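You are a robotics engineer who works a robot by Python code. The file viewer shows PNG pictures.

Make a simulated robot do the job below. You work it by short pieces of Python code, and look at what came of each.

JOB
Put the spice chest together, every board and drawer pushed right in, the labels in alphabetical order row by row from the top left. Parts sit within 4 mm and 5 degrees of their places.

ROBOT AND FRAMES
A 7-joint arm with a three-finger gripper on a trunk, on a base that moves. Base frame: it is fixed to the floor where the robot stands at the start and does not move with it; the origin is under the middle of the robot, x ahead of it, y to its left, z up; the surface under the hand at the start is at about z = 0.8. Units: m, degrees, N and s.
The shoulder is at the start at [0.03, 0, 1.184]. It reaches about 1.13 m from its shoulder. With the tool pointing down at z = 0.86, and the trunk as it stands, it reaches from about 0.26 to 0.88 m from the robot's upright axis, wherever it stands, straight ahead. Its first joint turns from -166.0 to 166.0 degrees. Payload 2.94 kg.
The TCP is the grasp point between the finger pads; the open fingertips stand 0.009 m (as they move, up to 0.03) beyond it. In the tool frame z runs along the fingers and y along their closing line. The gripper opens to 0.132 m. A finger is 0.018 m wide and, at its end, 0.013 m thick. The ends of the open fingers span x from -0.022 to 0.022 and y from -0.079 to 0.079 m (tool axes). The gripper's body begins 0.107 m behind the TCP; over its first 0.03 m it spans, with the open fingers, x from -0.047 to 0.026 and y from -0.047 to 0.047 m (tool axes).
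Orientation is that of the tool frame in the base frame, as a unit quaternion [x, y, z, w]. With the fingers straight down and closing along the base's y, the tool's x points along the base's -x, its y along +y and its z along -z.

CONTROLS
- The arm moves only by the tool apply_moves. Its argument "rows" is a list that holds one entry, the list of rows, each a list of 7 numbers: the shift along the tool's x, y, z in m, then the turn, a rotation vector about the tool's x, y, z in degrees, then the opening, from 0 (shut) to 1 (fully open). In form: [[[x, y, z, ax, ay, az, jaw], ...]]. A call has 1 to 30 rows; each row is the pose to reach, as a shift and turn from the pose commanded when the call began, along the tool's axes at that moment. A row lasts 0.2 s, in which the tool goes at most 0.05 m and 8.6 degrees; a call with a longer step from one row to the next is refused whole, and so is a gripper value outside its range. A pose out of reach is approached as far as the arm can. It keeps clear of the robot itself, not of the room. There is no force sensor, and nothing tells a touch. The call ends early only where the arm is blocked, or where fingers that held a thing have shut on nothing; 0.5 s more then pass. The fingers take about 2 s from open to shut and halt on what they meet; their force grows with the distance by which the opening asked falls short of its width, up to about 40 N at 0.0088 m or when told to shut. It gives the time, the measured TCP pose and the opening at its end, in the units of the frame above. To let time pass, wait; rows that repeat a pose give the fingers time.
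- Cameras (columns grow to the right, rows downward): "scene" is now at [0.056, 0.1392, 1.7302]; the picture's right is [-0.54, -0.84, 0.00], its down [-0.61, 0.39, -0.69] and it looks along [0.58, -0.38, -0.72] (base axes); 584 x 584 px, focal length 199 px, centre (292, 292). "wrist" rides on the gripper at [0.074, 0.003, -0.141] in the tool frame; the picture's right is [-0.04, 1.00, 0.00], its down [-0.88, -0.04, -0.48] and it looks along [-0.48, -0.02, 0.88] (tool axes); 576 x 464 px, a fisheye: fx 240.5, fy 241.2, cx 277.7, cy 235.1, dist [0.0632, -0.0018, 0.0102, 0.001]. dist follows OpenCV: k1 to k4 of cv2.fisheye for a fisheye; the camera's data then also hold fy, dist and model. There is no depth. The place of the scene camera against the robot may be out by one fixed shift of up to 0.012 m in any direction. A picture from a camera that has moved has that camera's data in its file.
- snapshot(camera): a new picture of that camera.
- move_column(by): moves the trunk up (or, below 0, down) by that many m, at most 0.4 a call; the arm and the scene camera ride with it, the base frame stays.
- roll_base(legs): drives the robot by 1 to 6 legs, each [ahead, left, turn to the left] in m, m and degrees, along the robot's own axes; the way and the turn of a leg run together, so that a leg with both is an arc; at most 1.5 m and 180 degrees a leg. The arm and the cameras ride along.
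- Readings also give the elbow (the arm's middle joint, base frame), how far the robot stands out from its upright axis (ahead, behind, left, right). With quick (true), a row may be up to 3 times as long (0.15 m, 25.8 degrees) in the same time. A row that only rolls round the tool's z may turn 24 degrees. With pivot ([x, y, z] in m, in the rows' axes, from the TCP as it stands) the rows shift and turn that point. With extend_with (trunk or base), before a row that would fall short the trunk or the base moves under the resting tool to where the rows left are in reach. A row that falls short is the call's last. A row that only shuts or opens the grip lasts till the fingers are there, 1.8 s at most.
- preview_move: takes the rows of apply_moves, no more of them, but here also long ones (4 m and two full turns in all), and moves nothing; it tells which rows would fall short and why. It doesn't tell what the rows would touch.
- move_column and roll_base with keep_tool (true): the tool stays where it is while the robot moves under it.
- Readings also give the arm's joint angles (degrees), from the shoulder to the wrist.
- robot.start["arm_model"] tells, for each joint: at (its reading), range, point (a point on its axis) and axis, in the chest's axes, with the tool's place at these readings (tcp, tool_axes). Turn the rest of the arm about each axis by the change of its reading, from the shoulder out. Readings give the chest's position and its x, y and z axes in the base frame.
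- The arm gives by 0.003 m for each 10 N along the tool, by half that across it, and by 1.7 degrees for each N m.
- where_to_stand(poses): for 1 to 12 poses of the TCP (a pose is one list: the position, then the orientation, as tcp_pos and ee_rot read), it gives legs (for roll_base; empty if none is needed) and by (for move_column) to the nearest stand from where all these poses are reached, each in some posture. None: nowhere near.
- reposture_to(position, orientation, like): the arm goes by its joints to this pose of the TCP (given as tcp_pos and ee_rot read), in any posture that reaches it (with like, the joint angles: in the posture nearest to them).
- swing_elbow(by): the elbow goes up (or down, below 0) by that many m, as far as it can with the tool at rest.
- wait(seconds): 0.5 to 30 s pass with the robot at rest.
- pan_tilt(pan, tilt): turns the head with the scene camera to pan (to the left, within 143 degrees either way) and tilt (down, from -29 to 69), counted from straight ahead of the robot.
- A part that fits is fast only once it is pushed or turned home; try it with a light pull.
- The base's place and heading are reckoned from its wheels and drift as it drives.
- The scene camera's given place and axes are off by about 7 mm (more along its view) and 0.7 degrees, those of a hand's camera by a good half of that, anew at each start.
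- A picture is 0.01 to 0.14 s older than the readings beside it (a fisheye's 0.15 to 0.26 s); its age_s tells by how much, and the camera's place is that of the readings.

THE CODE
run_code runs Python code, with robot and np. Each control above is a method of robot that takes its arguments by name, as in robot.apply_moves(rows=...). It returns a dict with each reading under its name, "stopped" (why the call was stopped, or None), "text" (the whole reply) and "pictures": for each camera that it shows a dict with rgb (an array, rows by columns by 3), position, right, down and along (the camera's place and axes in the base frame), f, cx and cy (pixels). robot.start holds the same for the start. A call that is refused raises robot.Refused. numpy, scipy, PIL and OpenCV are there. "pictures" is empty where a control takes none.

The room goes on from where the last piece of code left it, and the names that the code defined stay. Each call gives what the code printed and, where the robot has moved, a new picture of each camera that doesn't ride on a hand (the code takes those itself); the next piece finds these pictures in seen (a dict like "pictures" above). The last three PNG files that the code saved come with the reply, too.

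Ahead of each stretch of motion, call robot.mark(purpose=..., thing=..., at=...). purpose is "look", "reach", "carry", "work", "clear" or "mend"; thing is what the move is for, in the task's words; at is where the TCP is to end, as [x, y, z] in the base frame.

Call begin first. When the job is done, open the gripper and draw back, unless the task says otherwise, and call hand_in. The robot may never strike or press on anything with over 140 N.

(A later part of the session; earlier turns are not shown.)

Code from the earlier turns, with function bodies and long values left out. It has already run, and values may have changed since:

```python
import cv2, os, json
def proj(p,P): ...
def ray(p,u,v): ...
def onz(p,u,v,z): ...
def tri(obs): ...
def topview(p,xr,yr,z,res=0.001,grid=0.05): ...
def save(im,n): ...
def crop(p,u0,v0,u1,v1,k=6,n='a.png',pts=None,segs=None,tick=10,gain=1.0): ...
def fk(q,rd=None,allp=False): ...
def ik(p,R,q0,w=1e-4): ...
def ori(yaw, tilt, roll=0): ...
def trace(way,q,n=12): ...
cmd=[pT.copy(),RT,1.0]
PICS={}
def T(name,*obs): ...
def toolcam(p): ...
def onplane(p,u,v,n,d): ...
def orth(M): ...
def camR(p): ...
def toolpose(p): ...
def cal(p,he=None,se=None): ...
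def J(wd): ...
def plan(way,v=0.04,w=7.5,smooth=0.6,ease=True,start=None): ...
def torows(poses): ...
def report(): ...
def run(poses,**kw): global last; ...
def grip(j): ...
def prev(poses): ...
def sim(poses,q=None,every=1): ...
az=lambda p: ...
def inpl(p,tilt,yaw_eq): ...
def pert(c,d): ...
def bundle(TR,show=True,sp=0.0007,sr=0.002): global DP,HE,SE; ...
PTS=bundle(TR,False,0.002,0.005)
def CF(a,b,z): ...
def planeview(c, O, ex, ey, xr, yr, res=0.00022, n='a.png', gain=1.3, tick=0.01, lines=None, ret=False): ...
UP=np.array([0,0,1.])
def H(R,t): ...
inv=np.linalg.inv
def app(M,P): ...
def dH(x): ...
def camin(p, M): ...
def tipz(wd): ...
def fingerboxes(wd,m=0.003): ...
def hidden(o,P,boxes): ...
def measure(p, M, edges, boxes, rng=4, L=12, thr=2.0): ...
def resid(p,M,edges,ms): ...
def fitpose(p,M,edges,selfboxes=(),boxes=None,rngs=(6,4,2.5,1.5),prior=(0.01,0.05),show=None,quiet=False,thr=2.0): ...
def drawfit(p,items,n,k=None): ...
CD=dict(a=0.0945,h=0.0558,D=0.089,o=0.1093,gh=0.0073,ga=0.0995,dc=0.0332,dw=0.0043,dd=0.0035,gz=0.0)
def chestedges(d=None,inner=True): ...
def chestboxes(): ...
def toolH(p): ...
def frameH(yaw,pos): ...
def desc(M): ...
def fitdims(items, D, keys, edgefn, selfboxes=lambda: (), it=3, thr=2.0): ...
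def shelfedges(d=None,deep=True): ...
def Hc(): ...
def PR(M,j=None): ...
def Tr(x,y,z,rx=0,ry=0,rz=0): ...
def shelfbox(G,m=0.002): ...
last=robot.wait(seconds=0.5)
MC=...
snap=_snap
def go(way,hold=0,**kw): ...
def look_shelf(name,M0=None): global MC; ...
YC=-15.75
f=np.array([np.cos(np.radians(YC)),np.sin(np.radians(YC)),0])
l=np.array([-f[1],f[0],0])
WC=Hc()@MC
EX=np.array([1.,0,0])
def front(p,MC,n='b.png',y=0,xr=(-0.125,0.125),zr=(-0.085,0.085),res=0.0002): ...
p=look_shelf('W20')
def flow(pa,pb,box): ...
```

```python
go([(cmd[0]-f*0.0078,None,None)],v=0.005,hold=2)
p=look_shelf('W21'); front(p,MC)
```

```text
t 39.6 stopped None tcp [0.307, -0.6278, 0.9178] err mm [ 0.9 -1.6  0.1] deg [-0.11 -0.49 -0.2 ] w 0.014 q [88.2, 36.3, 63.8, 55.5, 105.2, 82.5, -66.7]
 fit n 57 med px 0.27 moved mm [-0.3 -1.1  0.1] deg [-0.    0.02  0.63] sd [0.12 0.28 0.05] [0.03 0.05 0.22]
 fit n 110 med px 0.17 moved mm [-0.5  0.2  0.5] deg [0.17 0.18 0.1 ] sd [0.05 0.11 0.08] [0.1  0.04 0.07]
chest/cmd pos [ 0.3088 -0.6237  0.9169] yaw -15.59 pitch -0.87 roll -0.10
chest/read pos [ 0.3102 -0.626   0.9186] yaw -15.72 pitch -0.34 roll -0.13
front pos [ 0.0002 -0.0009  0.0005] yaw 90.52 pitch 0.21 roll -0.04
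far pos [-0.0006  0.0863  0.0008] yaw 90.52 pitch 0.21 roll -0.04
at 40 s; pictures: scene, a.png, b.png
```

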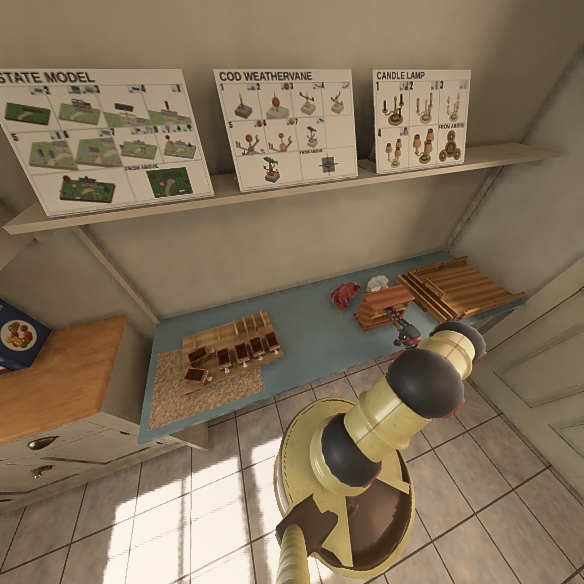

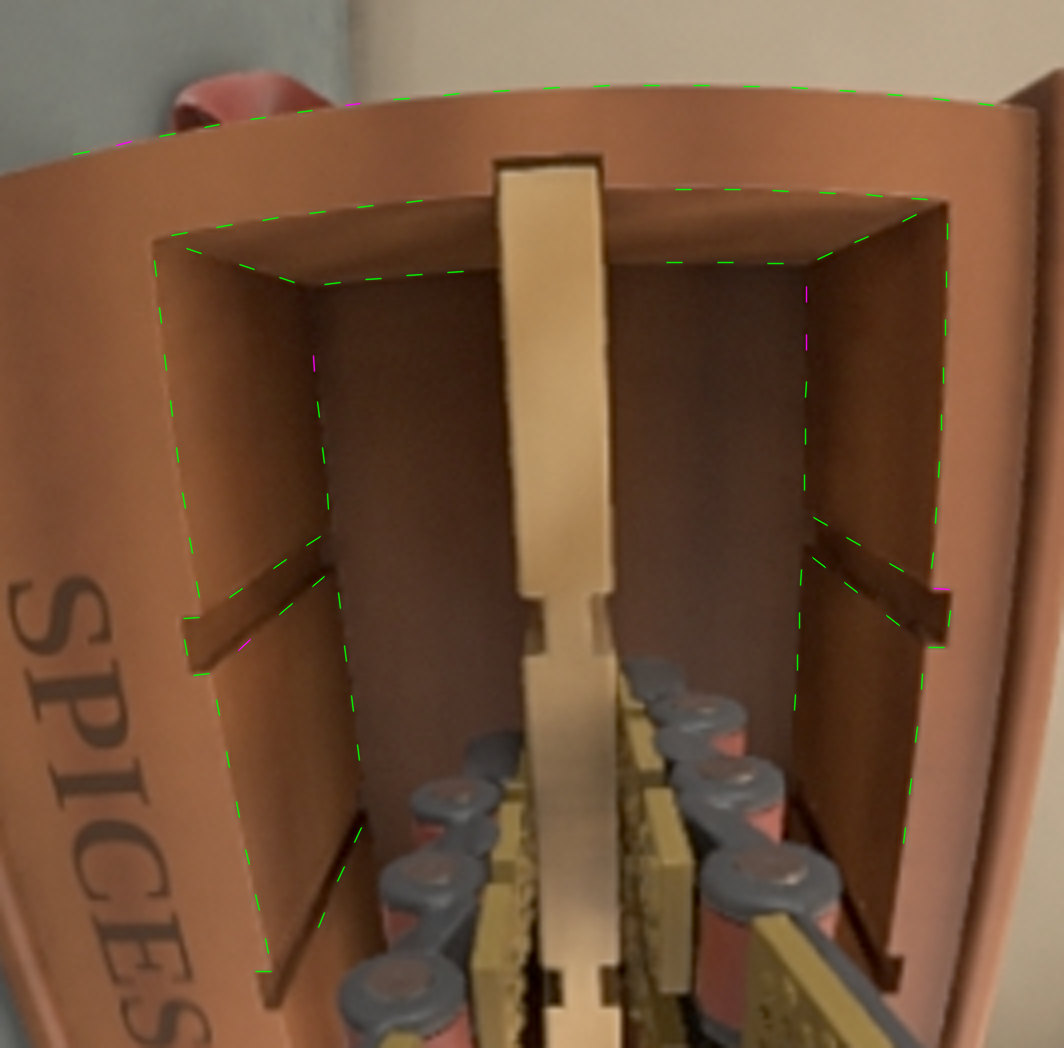

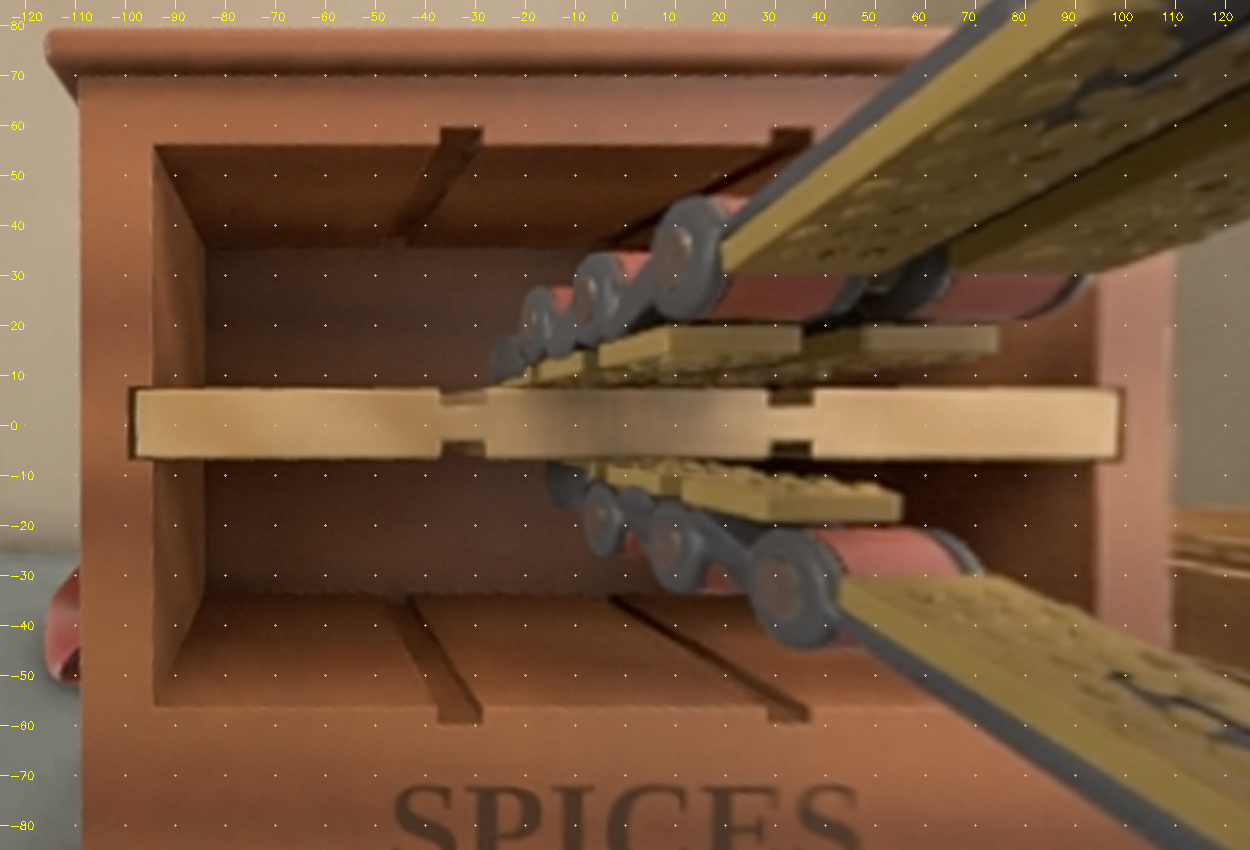

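```python
go([(cmd[0]+f*0.002-UP*0.0005,None,None)],v=0.004)
robot.mark(purpose='clear',thing='shelf board',at=(cmd[0]-f*0.07).tolist())
grip(J(0.028))
go([(cmd[0]-f*0.07,None,None)],v=0.03,hold=2)
p=W22=snap('W22')
MC,ms=fitpose(p,inv(Hc())@WC,chestedges(),chestboxes()+[([-0.1,-0.001,-0.008],[0.1,0.088,0.008])],show='a.png'); MC22=MC; print(desc(Hc()@MC))
g,_=fitpose(p,MC,shelfedges(),boxes=[],prior=[0.01,0.01,0.01,0.0005,0.05,0.05]); print(desc(inv(MC)@g)); front(p,MC)
WC=Hc()@MC
keep=last
for dz in(0,-0.2):
    last=dict(keep); last['chest position']=list(np.array(keep['chest position'])+[0,0,dz]); print(dz)
    trace([(cmd[0],cmd[1]),(cmd[0],cmd[1]),([0.36,-0.35,1.0],ori(-13,60,45)),([0.63,-0.07,0.9],ori(-10.7,30)),([0.24,-0.6,0.93],ori(YC,30)),([0.66,0.07,0.87],ori(-10.7,30)),([0.5,-0.04,0.875],ori(-10.7,30)),([0.53,0.18,0.875],ori(-10.7,30)),([0.54,0.27,0.875],ori(50,30)),([0.655,0.22,0.875],ori(90,30))],np.array(keep['joint angles']))
last=keep
```

```text
t 40.0 stopped None tcp [0.307, -0.6277, 0.9177] err mm [-1.1 -1.   0.5] deg [-0.11 -0.49 -0.2 ] w 0.014 q [88.1, 36.4, 63.8, 55.4, 105.3, 82.5, -66.8]
t 41.0 stopped None tcp [0.3078, -0.6269, 0.9164] err mm [-0.3 -0.2 -0.8] deg [-0.13  0.2  -0.09] w 0.0282 q [88.1, 36.0, 63.8, 55.6, 105.0, 81.9, -66.9]
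t 42.4 stopped None tcp [0.2386, -0.6063, 0.9177] err mm [-2.1  1.4  0.5] deg [-0.13  0.2  -0.09] w 0.0282 q [95.3, 34.0, 65.3, 58.1, 98.6, 85.1, -68.2]
 fit n 73 med px 0.14 moved mm [0.6 2.1 0.8] deg [0.5  0.41 0.12] sd [0.08 0.2  0.11] [0.14 0.07 0.11]
pos [ 0.3103 -0.6252  0.9172] yaw -15.57 pitch -0.54 roll 0.13
 fit n 36 med px 0.2 moved mm [ 1.4 -6.7 -0.3] deg [-0.    0.13  4.47] sd [0.35 1.29 0.08] [0.03 0.08 0.89]
pos [ 0.0014 -0.0067 -0.0003] yaw 94.47 pitch 0.00 roll 0.13
0
[ 0.241 -0.608  0.917] [ 95.  34.  65.  58.  99.  85. -68.] 0.0
[ 0.36 -0.35  1.  ] [  70.  -25.   76.  105.  108.   49. -109.] 0.0
[ 0.63 -0.07  0.9 ] [   5.   -1.   68.   81.  129.   -4. -124.] 0.0
[ 0.24 -0.6   0.93] [  81.   27.   26.   94.   56.   33. -114.] 0.0
[0.66 0.07 0.87] [ -11.   -1.   82.   61.  132.  -15. -114.] 0.0
[ 0.5   -0.04   0.875] [  2. -33.  95.  87. 104.  -5. -97.] 0.0001
[0.53  0.18  0.875] [-29. -17.  90.  73. 118. -22. -84.] 0.0
[0.54  0.27  0.875] [ -22.    3.   65.   85.   87.   13. -112.] 0.0
[0.655 0.22  0.875] [  -8.   32.   41.   68.   45.   44. -116.] 0.0
-0.2
[ 0.241 -0.608  0.917] [ 95.  10.  61.  74.  98.  83. -55.] 0.0
[ 0.36 -0.35  1.  ] [ 70. -40.  56. 112.  82.  47. -71.] 0.0
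[ 0.63 -0.07  0.9 ] [  5.   8.  14. 113. -12.  15.  17.] 0.0003
[ 0.24 -0.6   0.93] [ 81.  10.  24.  90.  37.  48. -89.] 0.0001
[0.66 0.07 0.87] [-11.   5.  32.  98. -33.  21.  50.] 0.0003
[ 0.5   -0.04   0.875] [  2. -13.  29. 125. -29.  10.  36.] 0.0
[0.53  0.18  0.875] [-29. -12.  44. 103. -44.  28.  76.] 0.0
[0.54  0.27  0.875] [-22.  -7.  43.  98.  36.  23. -59.] 0.0001
[0.655 0.22  0.875] [  -8.   16.   38.   69.   35.   58. -101.] 0.0
at 42 s; pictures: scene, a.png, b.png
```

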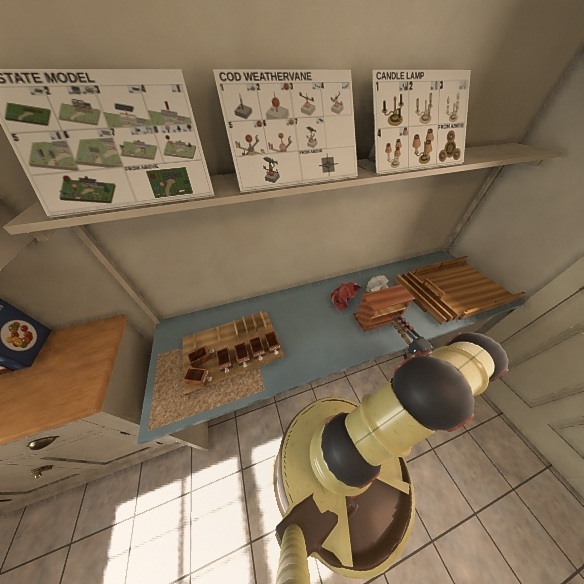

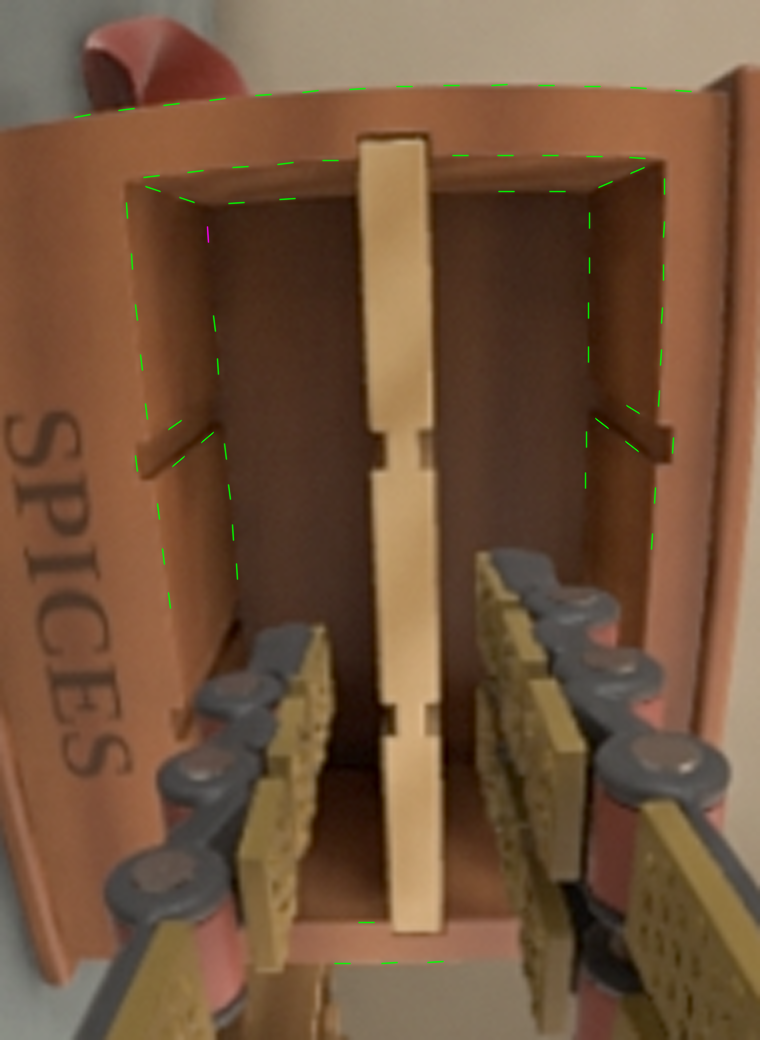

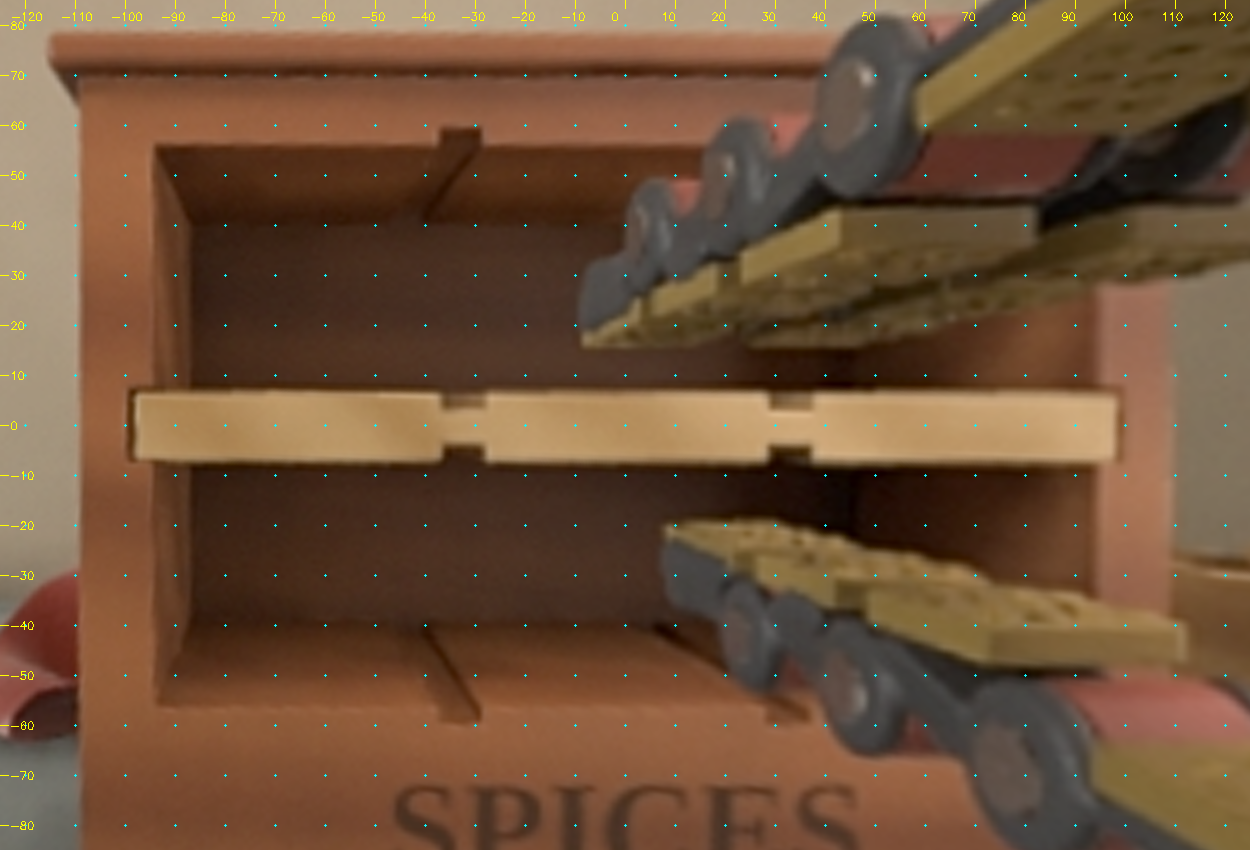

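```python
TILT=25
def toolin(y0,d,wd,x=0,tilt=None):
    tilt=TILT if tilt is None else tilt
    R=ori(90,tilt); return H(R,np.array([x,y0,-d])-tipz(wd)*R.as_matrix()[:,2])
PTS=dict(PTS)
WD={}
for k in '1234':
    a,b=PTS['D%sf'%k],PTS['D%sb'%k]; WD[k]=frameH(-10.7,[a[0],a[1],0.864]); print(k,a,np.degrees(np.arctan2(*(b-a)[1::-1])))
TD=toolin(0.016,0.02,0.008)
robot.mark(purpose='reach',thing='divider board',at=(WD['4']@TD)[:3,3].tolist())
last=robot.move_column(by=-0.2,keep_tool=True); report(); print(last['text'])
cmd[0]=np.array(last['tcp_pos'])*0+cmd[0]
pre=WD['4']@TD@Tr(0,0,-0.045)
ps=plan([(cmd[0]+l*0.05+UP*0.015,ori(-15,82,80),None),([0.43,-0.34,0.975],ori(-13,40,35),None),(pre[:3,3]+[-0.03,-0.03,0.035],ori(-10.7,TILT),None),PR(pre,J(0.024))],v=0.045)
sim(ps,every=2); prev(ps)
```

```text
1 [0.6673 0.0722 0.8634] -9.375784837209448
2 [0.659  0.0235 0.8644] -9.390005568250855
3 [ 0.6515 -0.0261  0.8633] -9.72704725511832
4 [ 0.6403 -0.0731  0.8645] -10.685634408595094
t 45.1 stopped None tcp [0.2393, -0.6072, 0.918] err mm [-1.4  0.5  0.8] deg [-0.13  0.2  -0.09] w 0.0282 q [95.3, 28.8, 68.5, 57.7, 98.3, 84.7, -65.7]
time: 45.1
tcp_pos: [0.2393, -0.6072, 0.918]
ee_rot: [0.567, 0.437, 0.423, 0.555]
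width: 0.0282
joint angles: [95.3, 28.8, 68.5, 57.7, 98.3, 84.7, -65.7]
elbow: [-0.0022, -0.3216, 1.2845]
out of reach, approached as far as the arm can: row 1
trunk travel left (down, up): [-0.221, 0.319]
robot x, y, heading: [0.002, 0.0001, 0.1]
stands out: [0.274, 0.27, 0.27, 0.637]
chest position: [0.0009, -0.0054, 1.1573]
chest axes: [[1.0, 0.0, -0.0005], [0.0, 1.0, 0.0038], [0.0005, -0.0038, 1.0]]
head pan, tilt: [-32.8, 46.1]
[ 0.245 -0.593  0.922] [ 94.  25.  70.  60.  98.  83. -69.] 0.0
[ 0.273 -0.537  0.937] [ 91.  11.  75.  71.  96.  74. -80.] 0.0
[ 0.314 -0.485  0.947] [ 84.  -2.  76.  80.  94.  63. -86.] 0.0
[ 0.356 -0.433  0.957] [ 75. -12.  75.  88.  93.  51. -89.] 0.0
[ 0.398 -0.38   0.967] [ 63. -20.  72.  95.  91.  36. -88.] 0.0
[ 0.442 -0.323  0.972] [ 48. -21.  66. 100.  87.  22. -83.] 0.0
[ 0.491 -0.252  0.964] [ 35. -17.  61. 102.  83.  13. -80.] 0.0
[ 0.541 -0.18   0.954] [ 22.  -4.  46. 107.  77.   6. -75.] 0.0
[ 0.59  -0.11   0.942] [ 11.  23.   8. 123.  74.  -0. -72.] 0.003
[ 0.626 -0.07   0.909] [  5.  35.  -3. 123.  83.  -3. -78.] 0.0
19 rows
every row is in reach
at 45 s; pictures: scene
```

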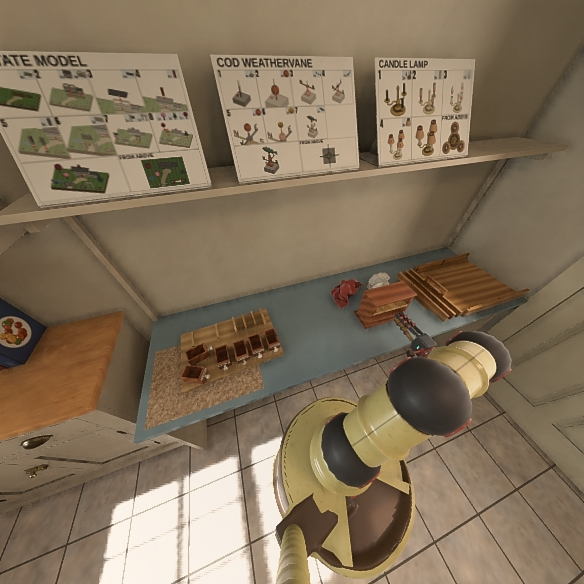

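```python
hi=pre[:3,3]+[0,0,0.18]
ps=plan([(cmd[0]+l*0.05+UP*0.025,ori(-15,80,80),None),([0.43,-0.36,1.05],ori(-13,38,35),None),(hi,ori(-10.7,TILT),J(0.024))],v=0.045)
sim(ps,every=2); run(ps+[ps[-1]])
W23=snap('W23'); t0=last['trunk travel left (down, up)'][1]
last=robot.move_column(by=-0.175); print(last['text'])
cmd[0]=cmd[0]-UP*(last['trunk travel left (down, up)'][1]-t0); report()
W24=snap('W24'); crop(W23,0,0,576,464,2,'a.png',tick=50); crop(W24,0,0,576,464,2,'b.png',tick=50)
```

```text
[ 0.244 -0.594  0.924] [ 95.  25.  70.  61.  98.  82. -69.] 0.0
[ 0.269 -0.543  0.951] [ 91.   9.  73.  72.  95.  73. -77.] 0.0
[ 0.311 -0.495  0.977] [ 85.  -4.  73.  82.  92.  62. -81.] 0.0
[ 0.354 -0.447  1.003] [ 75. -15.  70.  90.  87.  50. -80.] 0.0
[ 0.396 -0.399  1.029] [ 63. -21.  63.  97.  78.  36. -73.] 0.0
[ 0.44  -0.344  1.051] [ 50. -19.  52. 104.  63.  25. -58.] 0.0
[ 0.489 -0.272  1.062] [ 37. -15.  42. 109.  50.  18. -45.] 0.0
[ 0.539 -0.199  1.072] [ 24.  -7.  30. 113.  27.  15. -22.] 0.001
[ 0.589 -0.125  1.082] [ 13.  -1.  25. 110.   3.  20.   2.] 0.0
[ 0.626 -0.07   1.089] [  5.   3.  23. 104.  -6.  25.  11.] 0.0
t 50.2 stopped None tcp [0.6261, -0.0708, 1.0883] err mm [-0.1 -0.3 -0.7] deg [-0.32 -0.03 -0.07] w 0.0253 q [5.8, 2.4, 22.1, 105.7, -5.6, 24.7, 9.5]
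time: 53.1
tcp_pos: [0.6263, -0.071, 0.9131]
ee_rot: [0.091, 0.972, -0.023, 0.216]
width: 0.0253
joint angles: [5.8, 2.2, 22.5, 105.4, -5.6, 24.7, 9.5]
elbow: [0.1687, -0.0154, 1.3937]
trunk travel left (down, up): [-0.046, 0.494]
robot x, y, heading: [0.002, 0.0001, 0.1]
stands out: [0.662, 0.27, 0.272, 0.27]
chest position: [0.0041, -0.0004, 0.9838]
chest axes: [[1.0, 0.0, -0.0038], [0.0, 1.0, -0.0005], [0.0038, 0.0005, 1.0]]
head pan, tilt: [-32.8, 46.1]
t 53.1 stopped None tcp [0.6263, -0.071, 0.9131] err mm [ 0.1 -0.5 -0.9] deg [-0.32 -0.03 -0.07] w 0.0253 q [5.8, 2.2, 22.5, 105.4, -5.6, 24.7, 9.5]
at 53 s; pictures: scene, a.png, b.png
```

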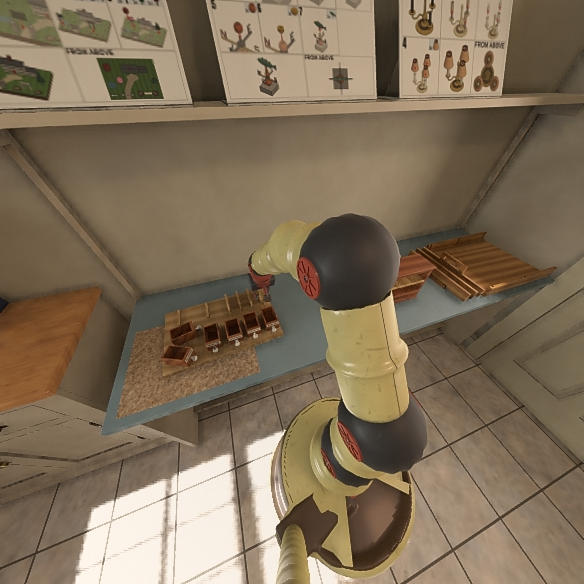

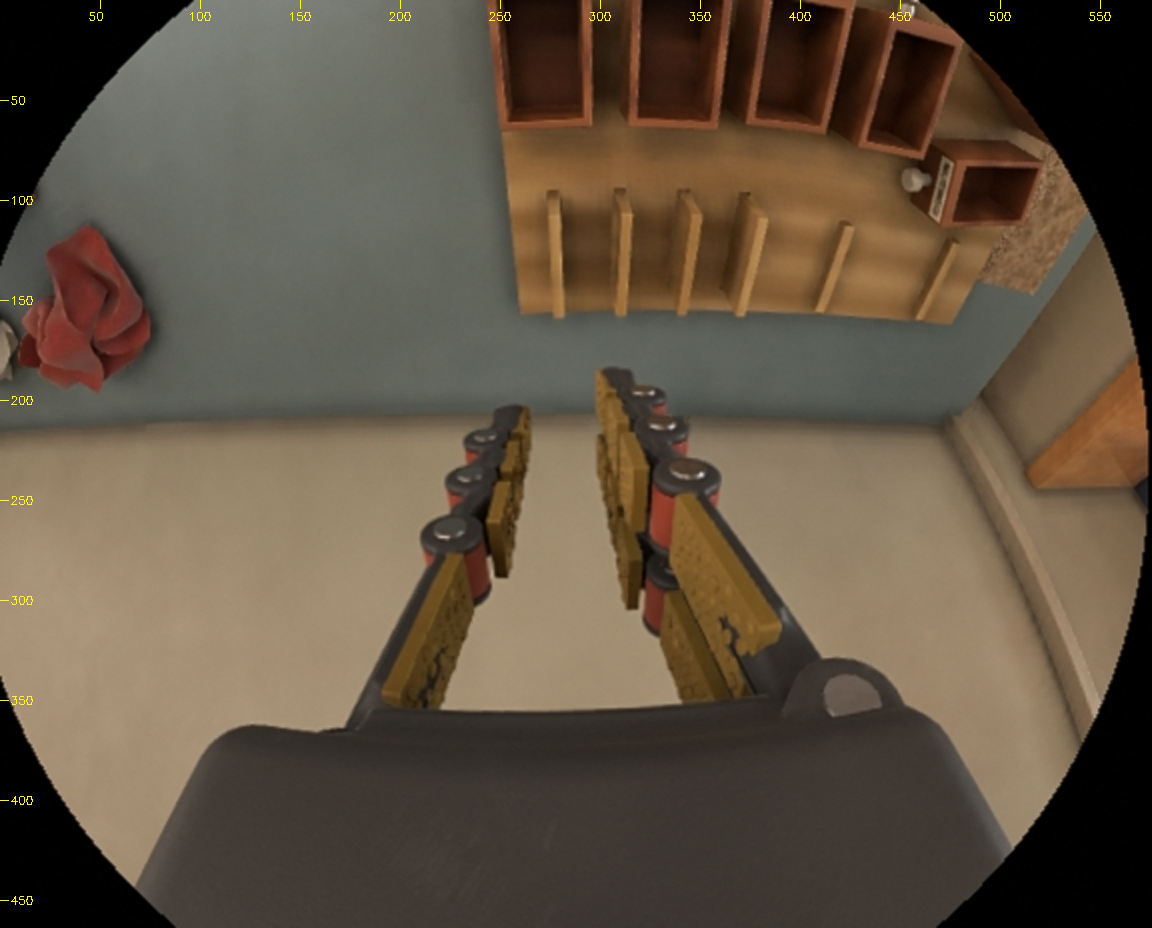

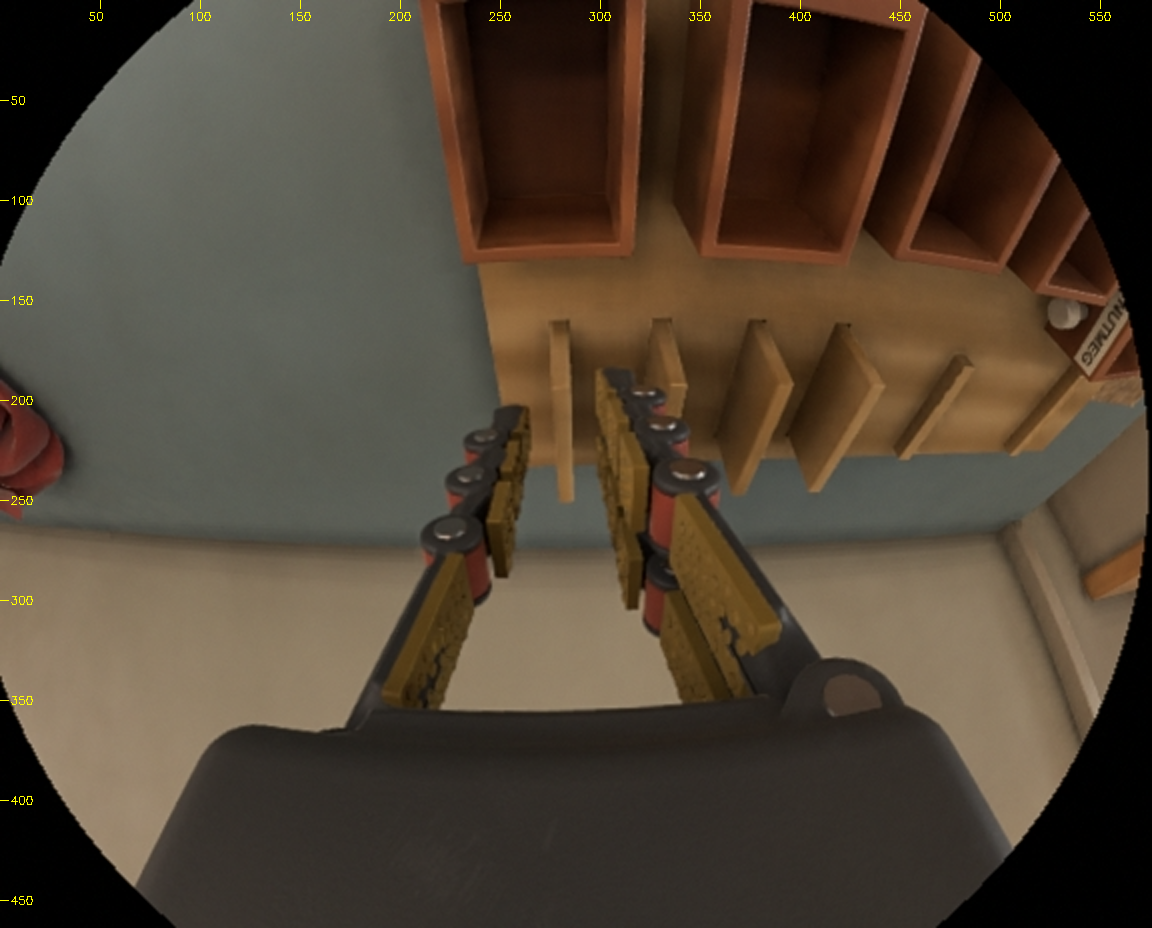

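```python
crop(W24,255,145,355,260,9,'a.png',gain=1.2); crop(W24,345,145,455,260,9,'b.png',gain=1.2); crop(W23,260,85,400,170,8,'c.png',gain=1.2)
```

```text
at 53 s; pictures: a.png, b.png, c.png
```

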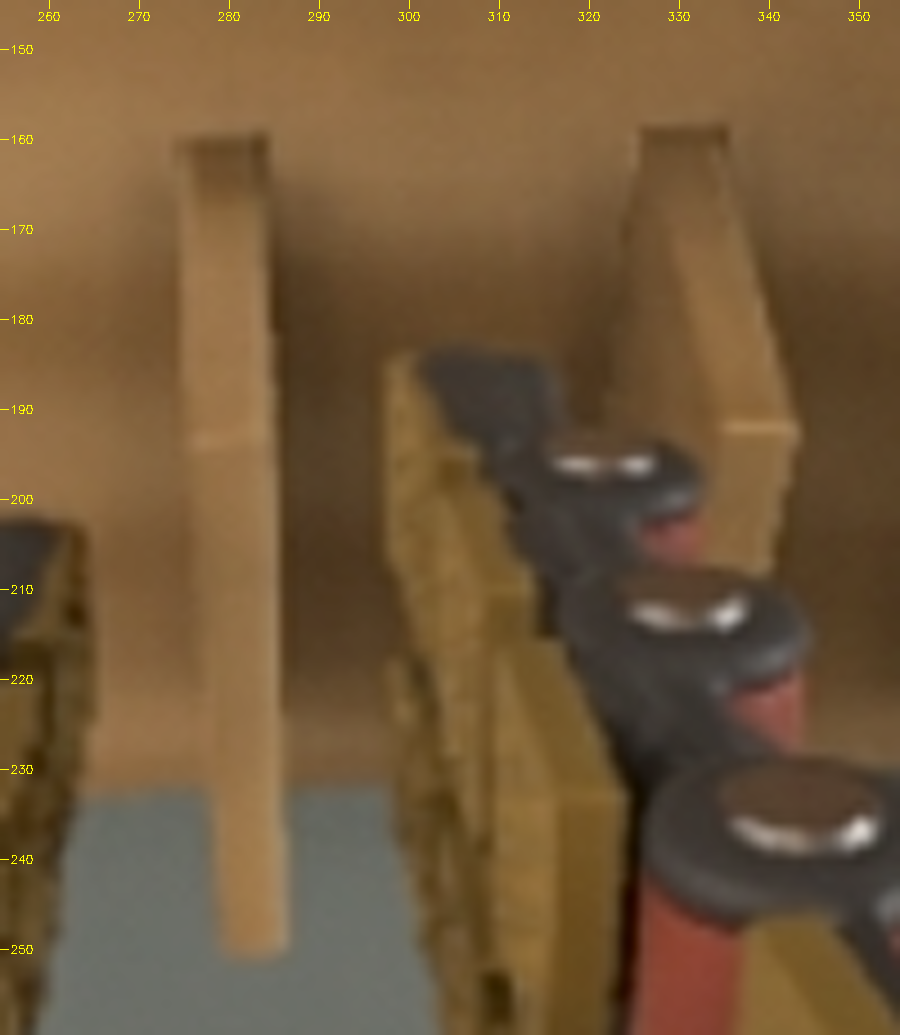

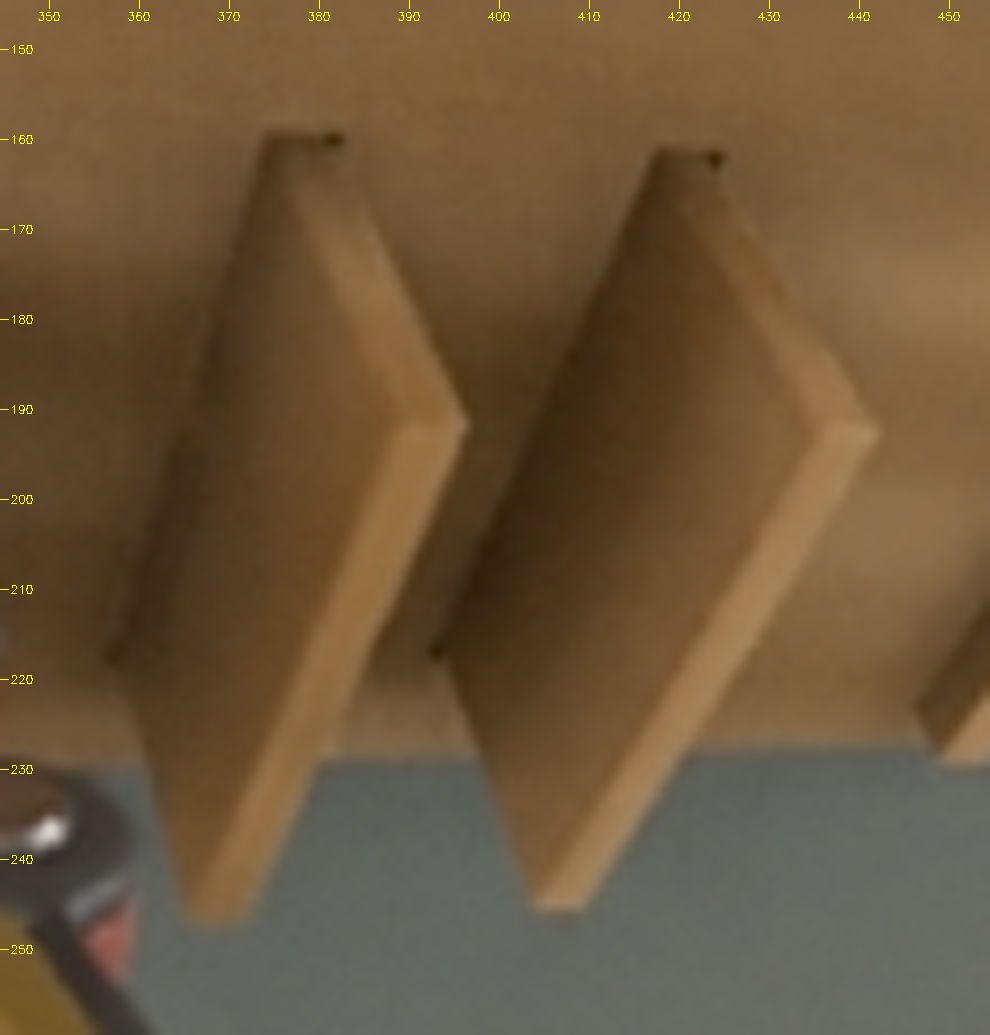

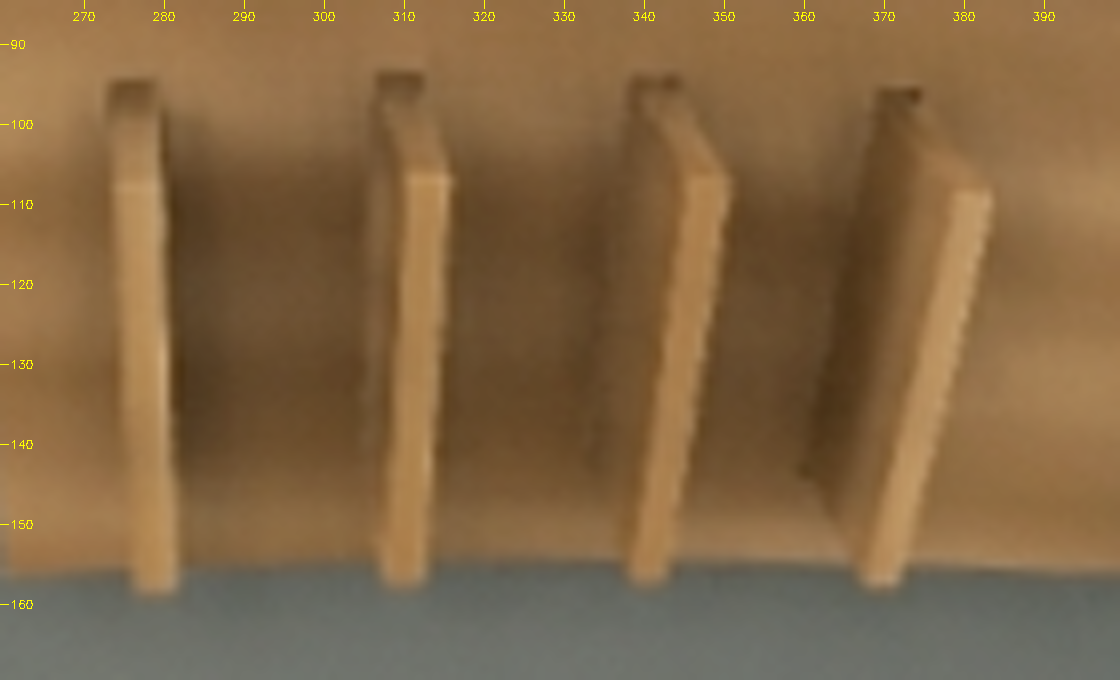

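```python
H24=Hc(); H23=H24.copy(); H23[2,3]+=0.175
C23=camin(W23,H23); C24=camin(W24,H24)
DP2={}
for n,a,b in[('4f',(276.7,107.5),(280.3,193.3)),('4b',(278.8,159),(282.7,251)),('3f',(313.2,106.3),(339,192)),('2f',(348,106.3),(392.7,191.5)),('2b',(340.2,157.7),(368.3,247.5)),('1f',(381,108),(438.7,192)),('1b',(369.3,158),(406.3,245.7)),
   ('s4',(276,94.3),(279.2,159.3)),('s3',(309.4,93.3),(330.5,158.5)),('s2',(341.3,93.7),(378,159)),('s1',(371.7,95.3),(421,161))]:
    DP2[n]=T(n,(C23,*a),(C24,*b)); print('   ',onz(C24,*b,0.864 if n[0]!='s' else 0.82))
print('thick',np.linalg.norm(onz(C24,275.3,193.5,0.864)-onz(C24,285.3,193,0.864)),np.linalg.norm(onz(C24,278.7,249,0.864)-onz(C24,286.6,249,0.864)))
```

```text
4f [ 0.6444 -0.0748  0.8598] [(0.3, -0.0), (-0.5, 0.0)]
    [ 0.6405 -0.0736  0.864 ]
4b [ 0.7312 -0.0914  0.8614] [(0.3, -0.0), (-0.5, 0.0)]
    [ 0.7274 -0.0901  0.864 ]
3f [ 0.6522 -0.025   0.862 ] [(0.2, -0.1), (-0.3, 0.1)]
    [ 0.6501 -0.025   0.864 ]
2f [0.6596 0.0234 0.8637] [(0.2, -0.1), (-0.4, 0.2)]
    [0.6591 0.0236 0.864 ]
2b [0.7487 0.0074 0.8625] [(0.3, -0.1), (-0.5, 0.1)]
    [0.7461 0.0074 0.864 ]
1f [0.6685 0.072  0.8638] [(0.2, -0.1), (-0.3, 0.2)]
    [0.668 0.072 0.864]
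1b [0.7575 0.0566 0.8631] [(0.2, -0.1), (-0.3, 0.1)]
    [0.7557 0.0563 0.864 ]
s4 [ 0.6424 -0.0745  0.8132] [(0.4, -0.0), (-0.6, 0.0)]
    [ 0.6378 -0.073   0.82  ]
s3 [ 0.6504 -0.0245  0.8161] [(0.2, -0.1), (-0.3, 0.1)]
    [ 0.6473 -0.0247  0.82  ]
s2 [0.6592 0.0242 0.8165] [(0.1, -0.1), (-0.2, 0.1)]
    [0.6563 0.0231 0.82  ]
s1 [0.6674 0.0727 0.8183] [(0.2, -0.2), (-0.3, 0.2)]
    [0.6658 0.0719 0.82  ]
thick 0.008322448242517717 0.008760256684819837
at 53 s; pictures: none, as the robot has not moved
```

```python
WD['4']=frameH(-10.75,[0.6405,-0.0736,0.864]);WD['3']=frameH(-10.6,[0.6501,-0.025,0.864]);WD['2']=frameH(-10.55,[0.6591,0.0236,0.864]);WD['1']=frameH(-10.2,[0.668,0.072,0.864])
go([PR(WD['4']@TD)],v=0.02,hold=1)
W25=snap('W25')
grip(0.0); W26=snap('W26'); Hg=Hc()
robot.mark(purpose='carry',thing='divider board',at=(WC@Tr(CD['dc'],-0.04,-0.0045)@TD)[:3,3].tolist())
crop(W25,235,140,335,320,6,'a.png',gain=1.2); crop(W26,235,140,335,320,6,'b.png',gain=1.2); crop(W26,0,0,576,464,2,'c.png',tick=50)
```

```text
t 54.6 stopped None tcp [0.6444, -0.0749, 0.8679] err mm [-0.7 -0.4 -0.3] deg [-0.32 -0.03 -0.02] w 0.0253 q [6.2, 6.9, 24.8, 103.3, -6.3, 19.9, 10.1]
t 55.8 stopped None tcp [0.6445, -0.0748, 0.8676] err mm [-0.6 -0.3 -0.6] deg [-0.18 -0.04 -0.1 ] w 0.0079 q [6.2, 6.9, 24.8, 103.2, -6.2, 20.0, 10.0]
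at 56 s; pictures: scene, a.png, b.png, c.png
```

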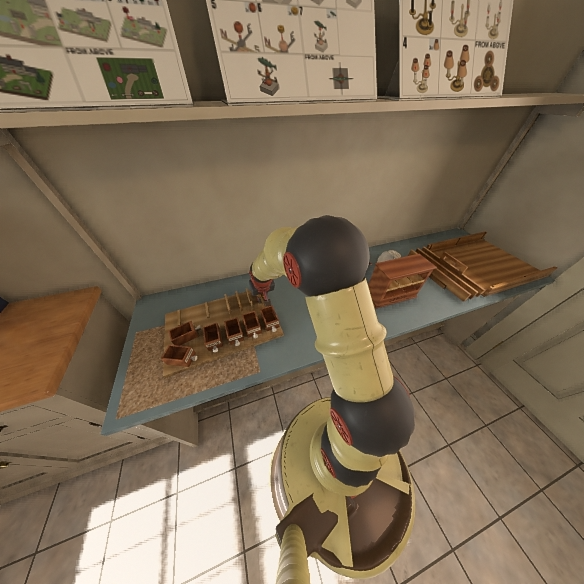

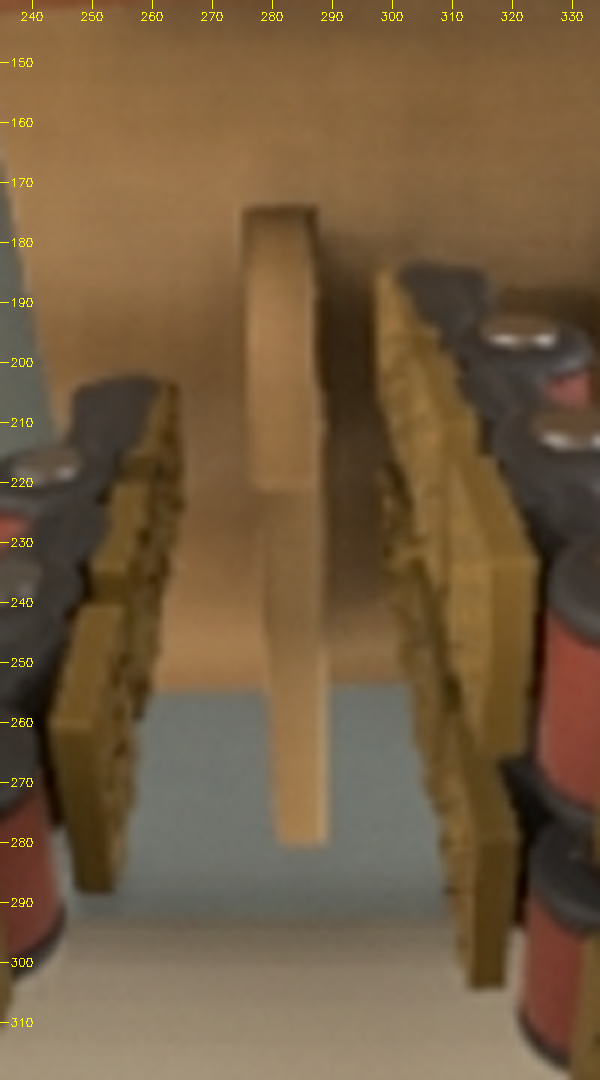

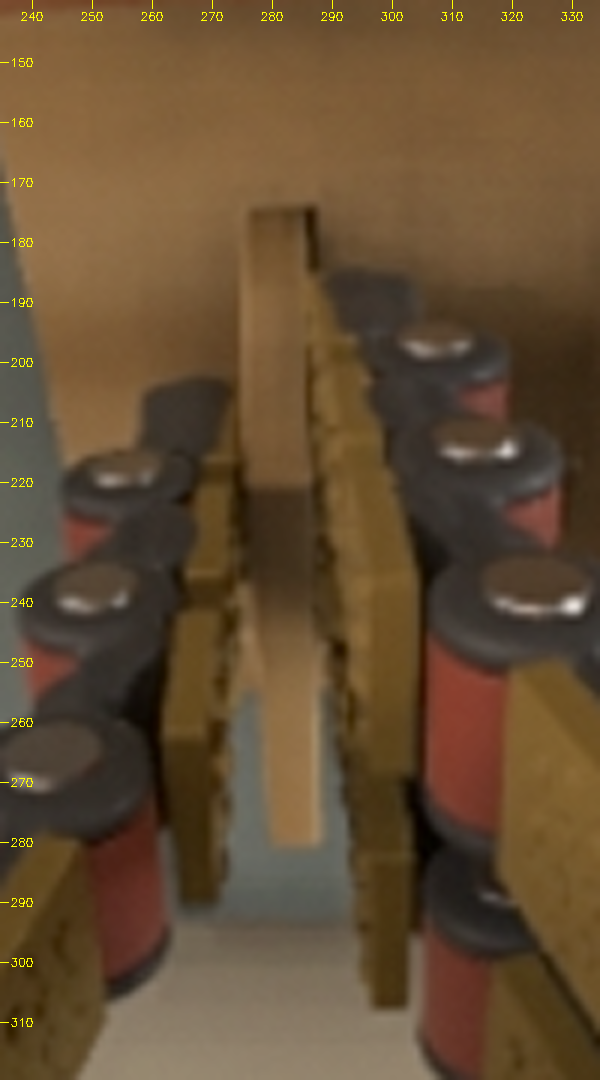

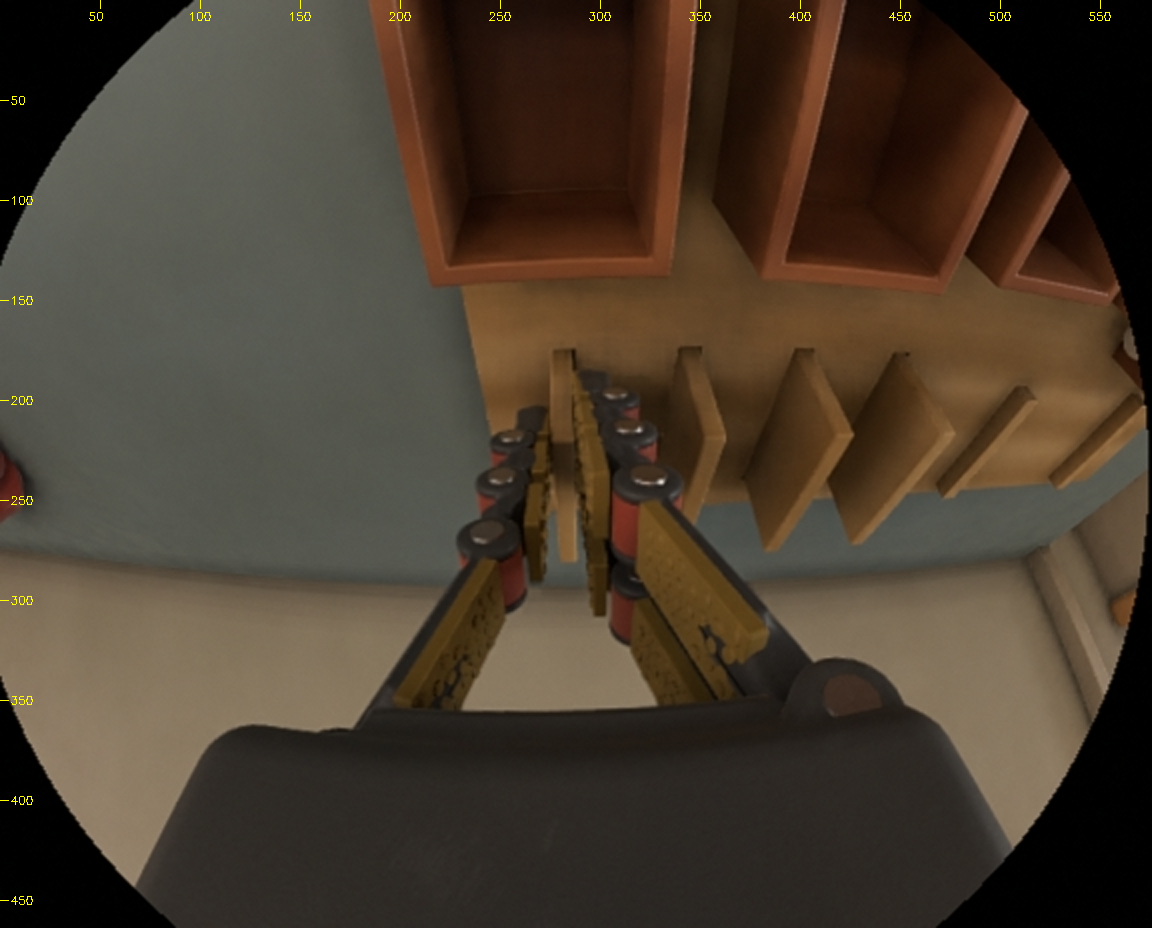

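```python
WC=frameH(-15.7,[0.3098,-0.625,0.917])
DV=dict(t=0.004,D=0.0872,Hh=0.054)
def divedges(d=None):
    d=d or DV; t,D,h=d['t'],d['D'],d['Hh']; E=[([-t,0,0],[t,0,0]),([-t,D,0],[t,D,0]),([-t,0,-h],[t,0,-h])]
    for s in(-1,1): E+=[([s*t,0,0],[s*t,D,0]),([s*t,0,0],[s*t,0,-h])]
    return E
G=inv(TD)
def carry(x,z,G,first,gap=0.009,Dp=0.0872):
    go(first+[PR(WC@Tr(-0.15,-Dp-0.03,z+0.004)@inv(G)),PR(WC@Tr(x-0.012,-Dp-0.022,z)@inv(G)),PR(WC@Tr(x,-Dp-gap,z)@inv(G))],v=0.045,smooth=0.4,hold=2)
carry(CD['dc'],-0.0047,G,[(cmd[0]+UP*0.04,None,None),(cmd[0]+[-0.03,-0.08,0.06],None,None)])
W27=snap('W27'); crop(W27,0,0,576,464,2,'a.png',tick=50); crop(W27,235,150,335,320,6,'b.png',gain=1.3)
INS=[([-0.1,-0.0005,-0.0072],[0.1,0.088,0.0068])]
MC,ms=fitpose(W27,inv(Hc())@WC,chestedges(),chestboxes()+INS,boxes=fingerboxes(0.008,0.001)+[(G,[-0.006,0,-0.056],[0.006,0.089,0.002])],rngs=(8,6,4,2.5,1.5),show='c.png'); print(desc(Hc()@MC))
```

```text
t 61.2 stopped None tcp [0.2106, -0.6324, 0.9186] err mm [-2.2 -0.5  2.1] deg [-0.37  0.21 -0.05] w 0.0079 q [83.2, 14.0, 25.4, 82.6, 29.7, 51.2, -85.1]
 fit n 7 med px 0.02 moved mm [-0.9 -0.5  0. ] deg [0.46 0.55 0.08] sd [2.5  1.82 9.99] [1.19 0.71 2.75]
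pos [ 0.3096 -0.624   0.917 ] yaw -15.62 pitch 0.46 roll 0.55
at 61 s; pictures: scene, a.png, b.png, c.png
```

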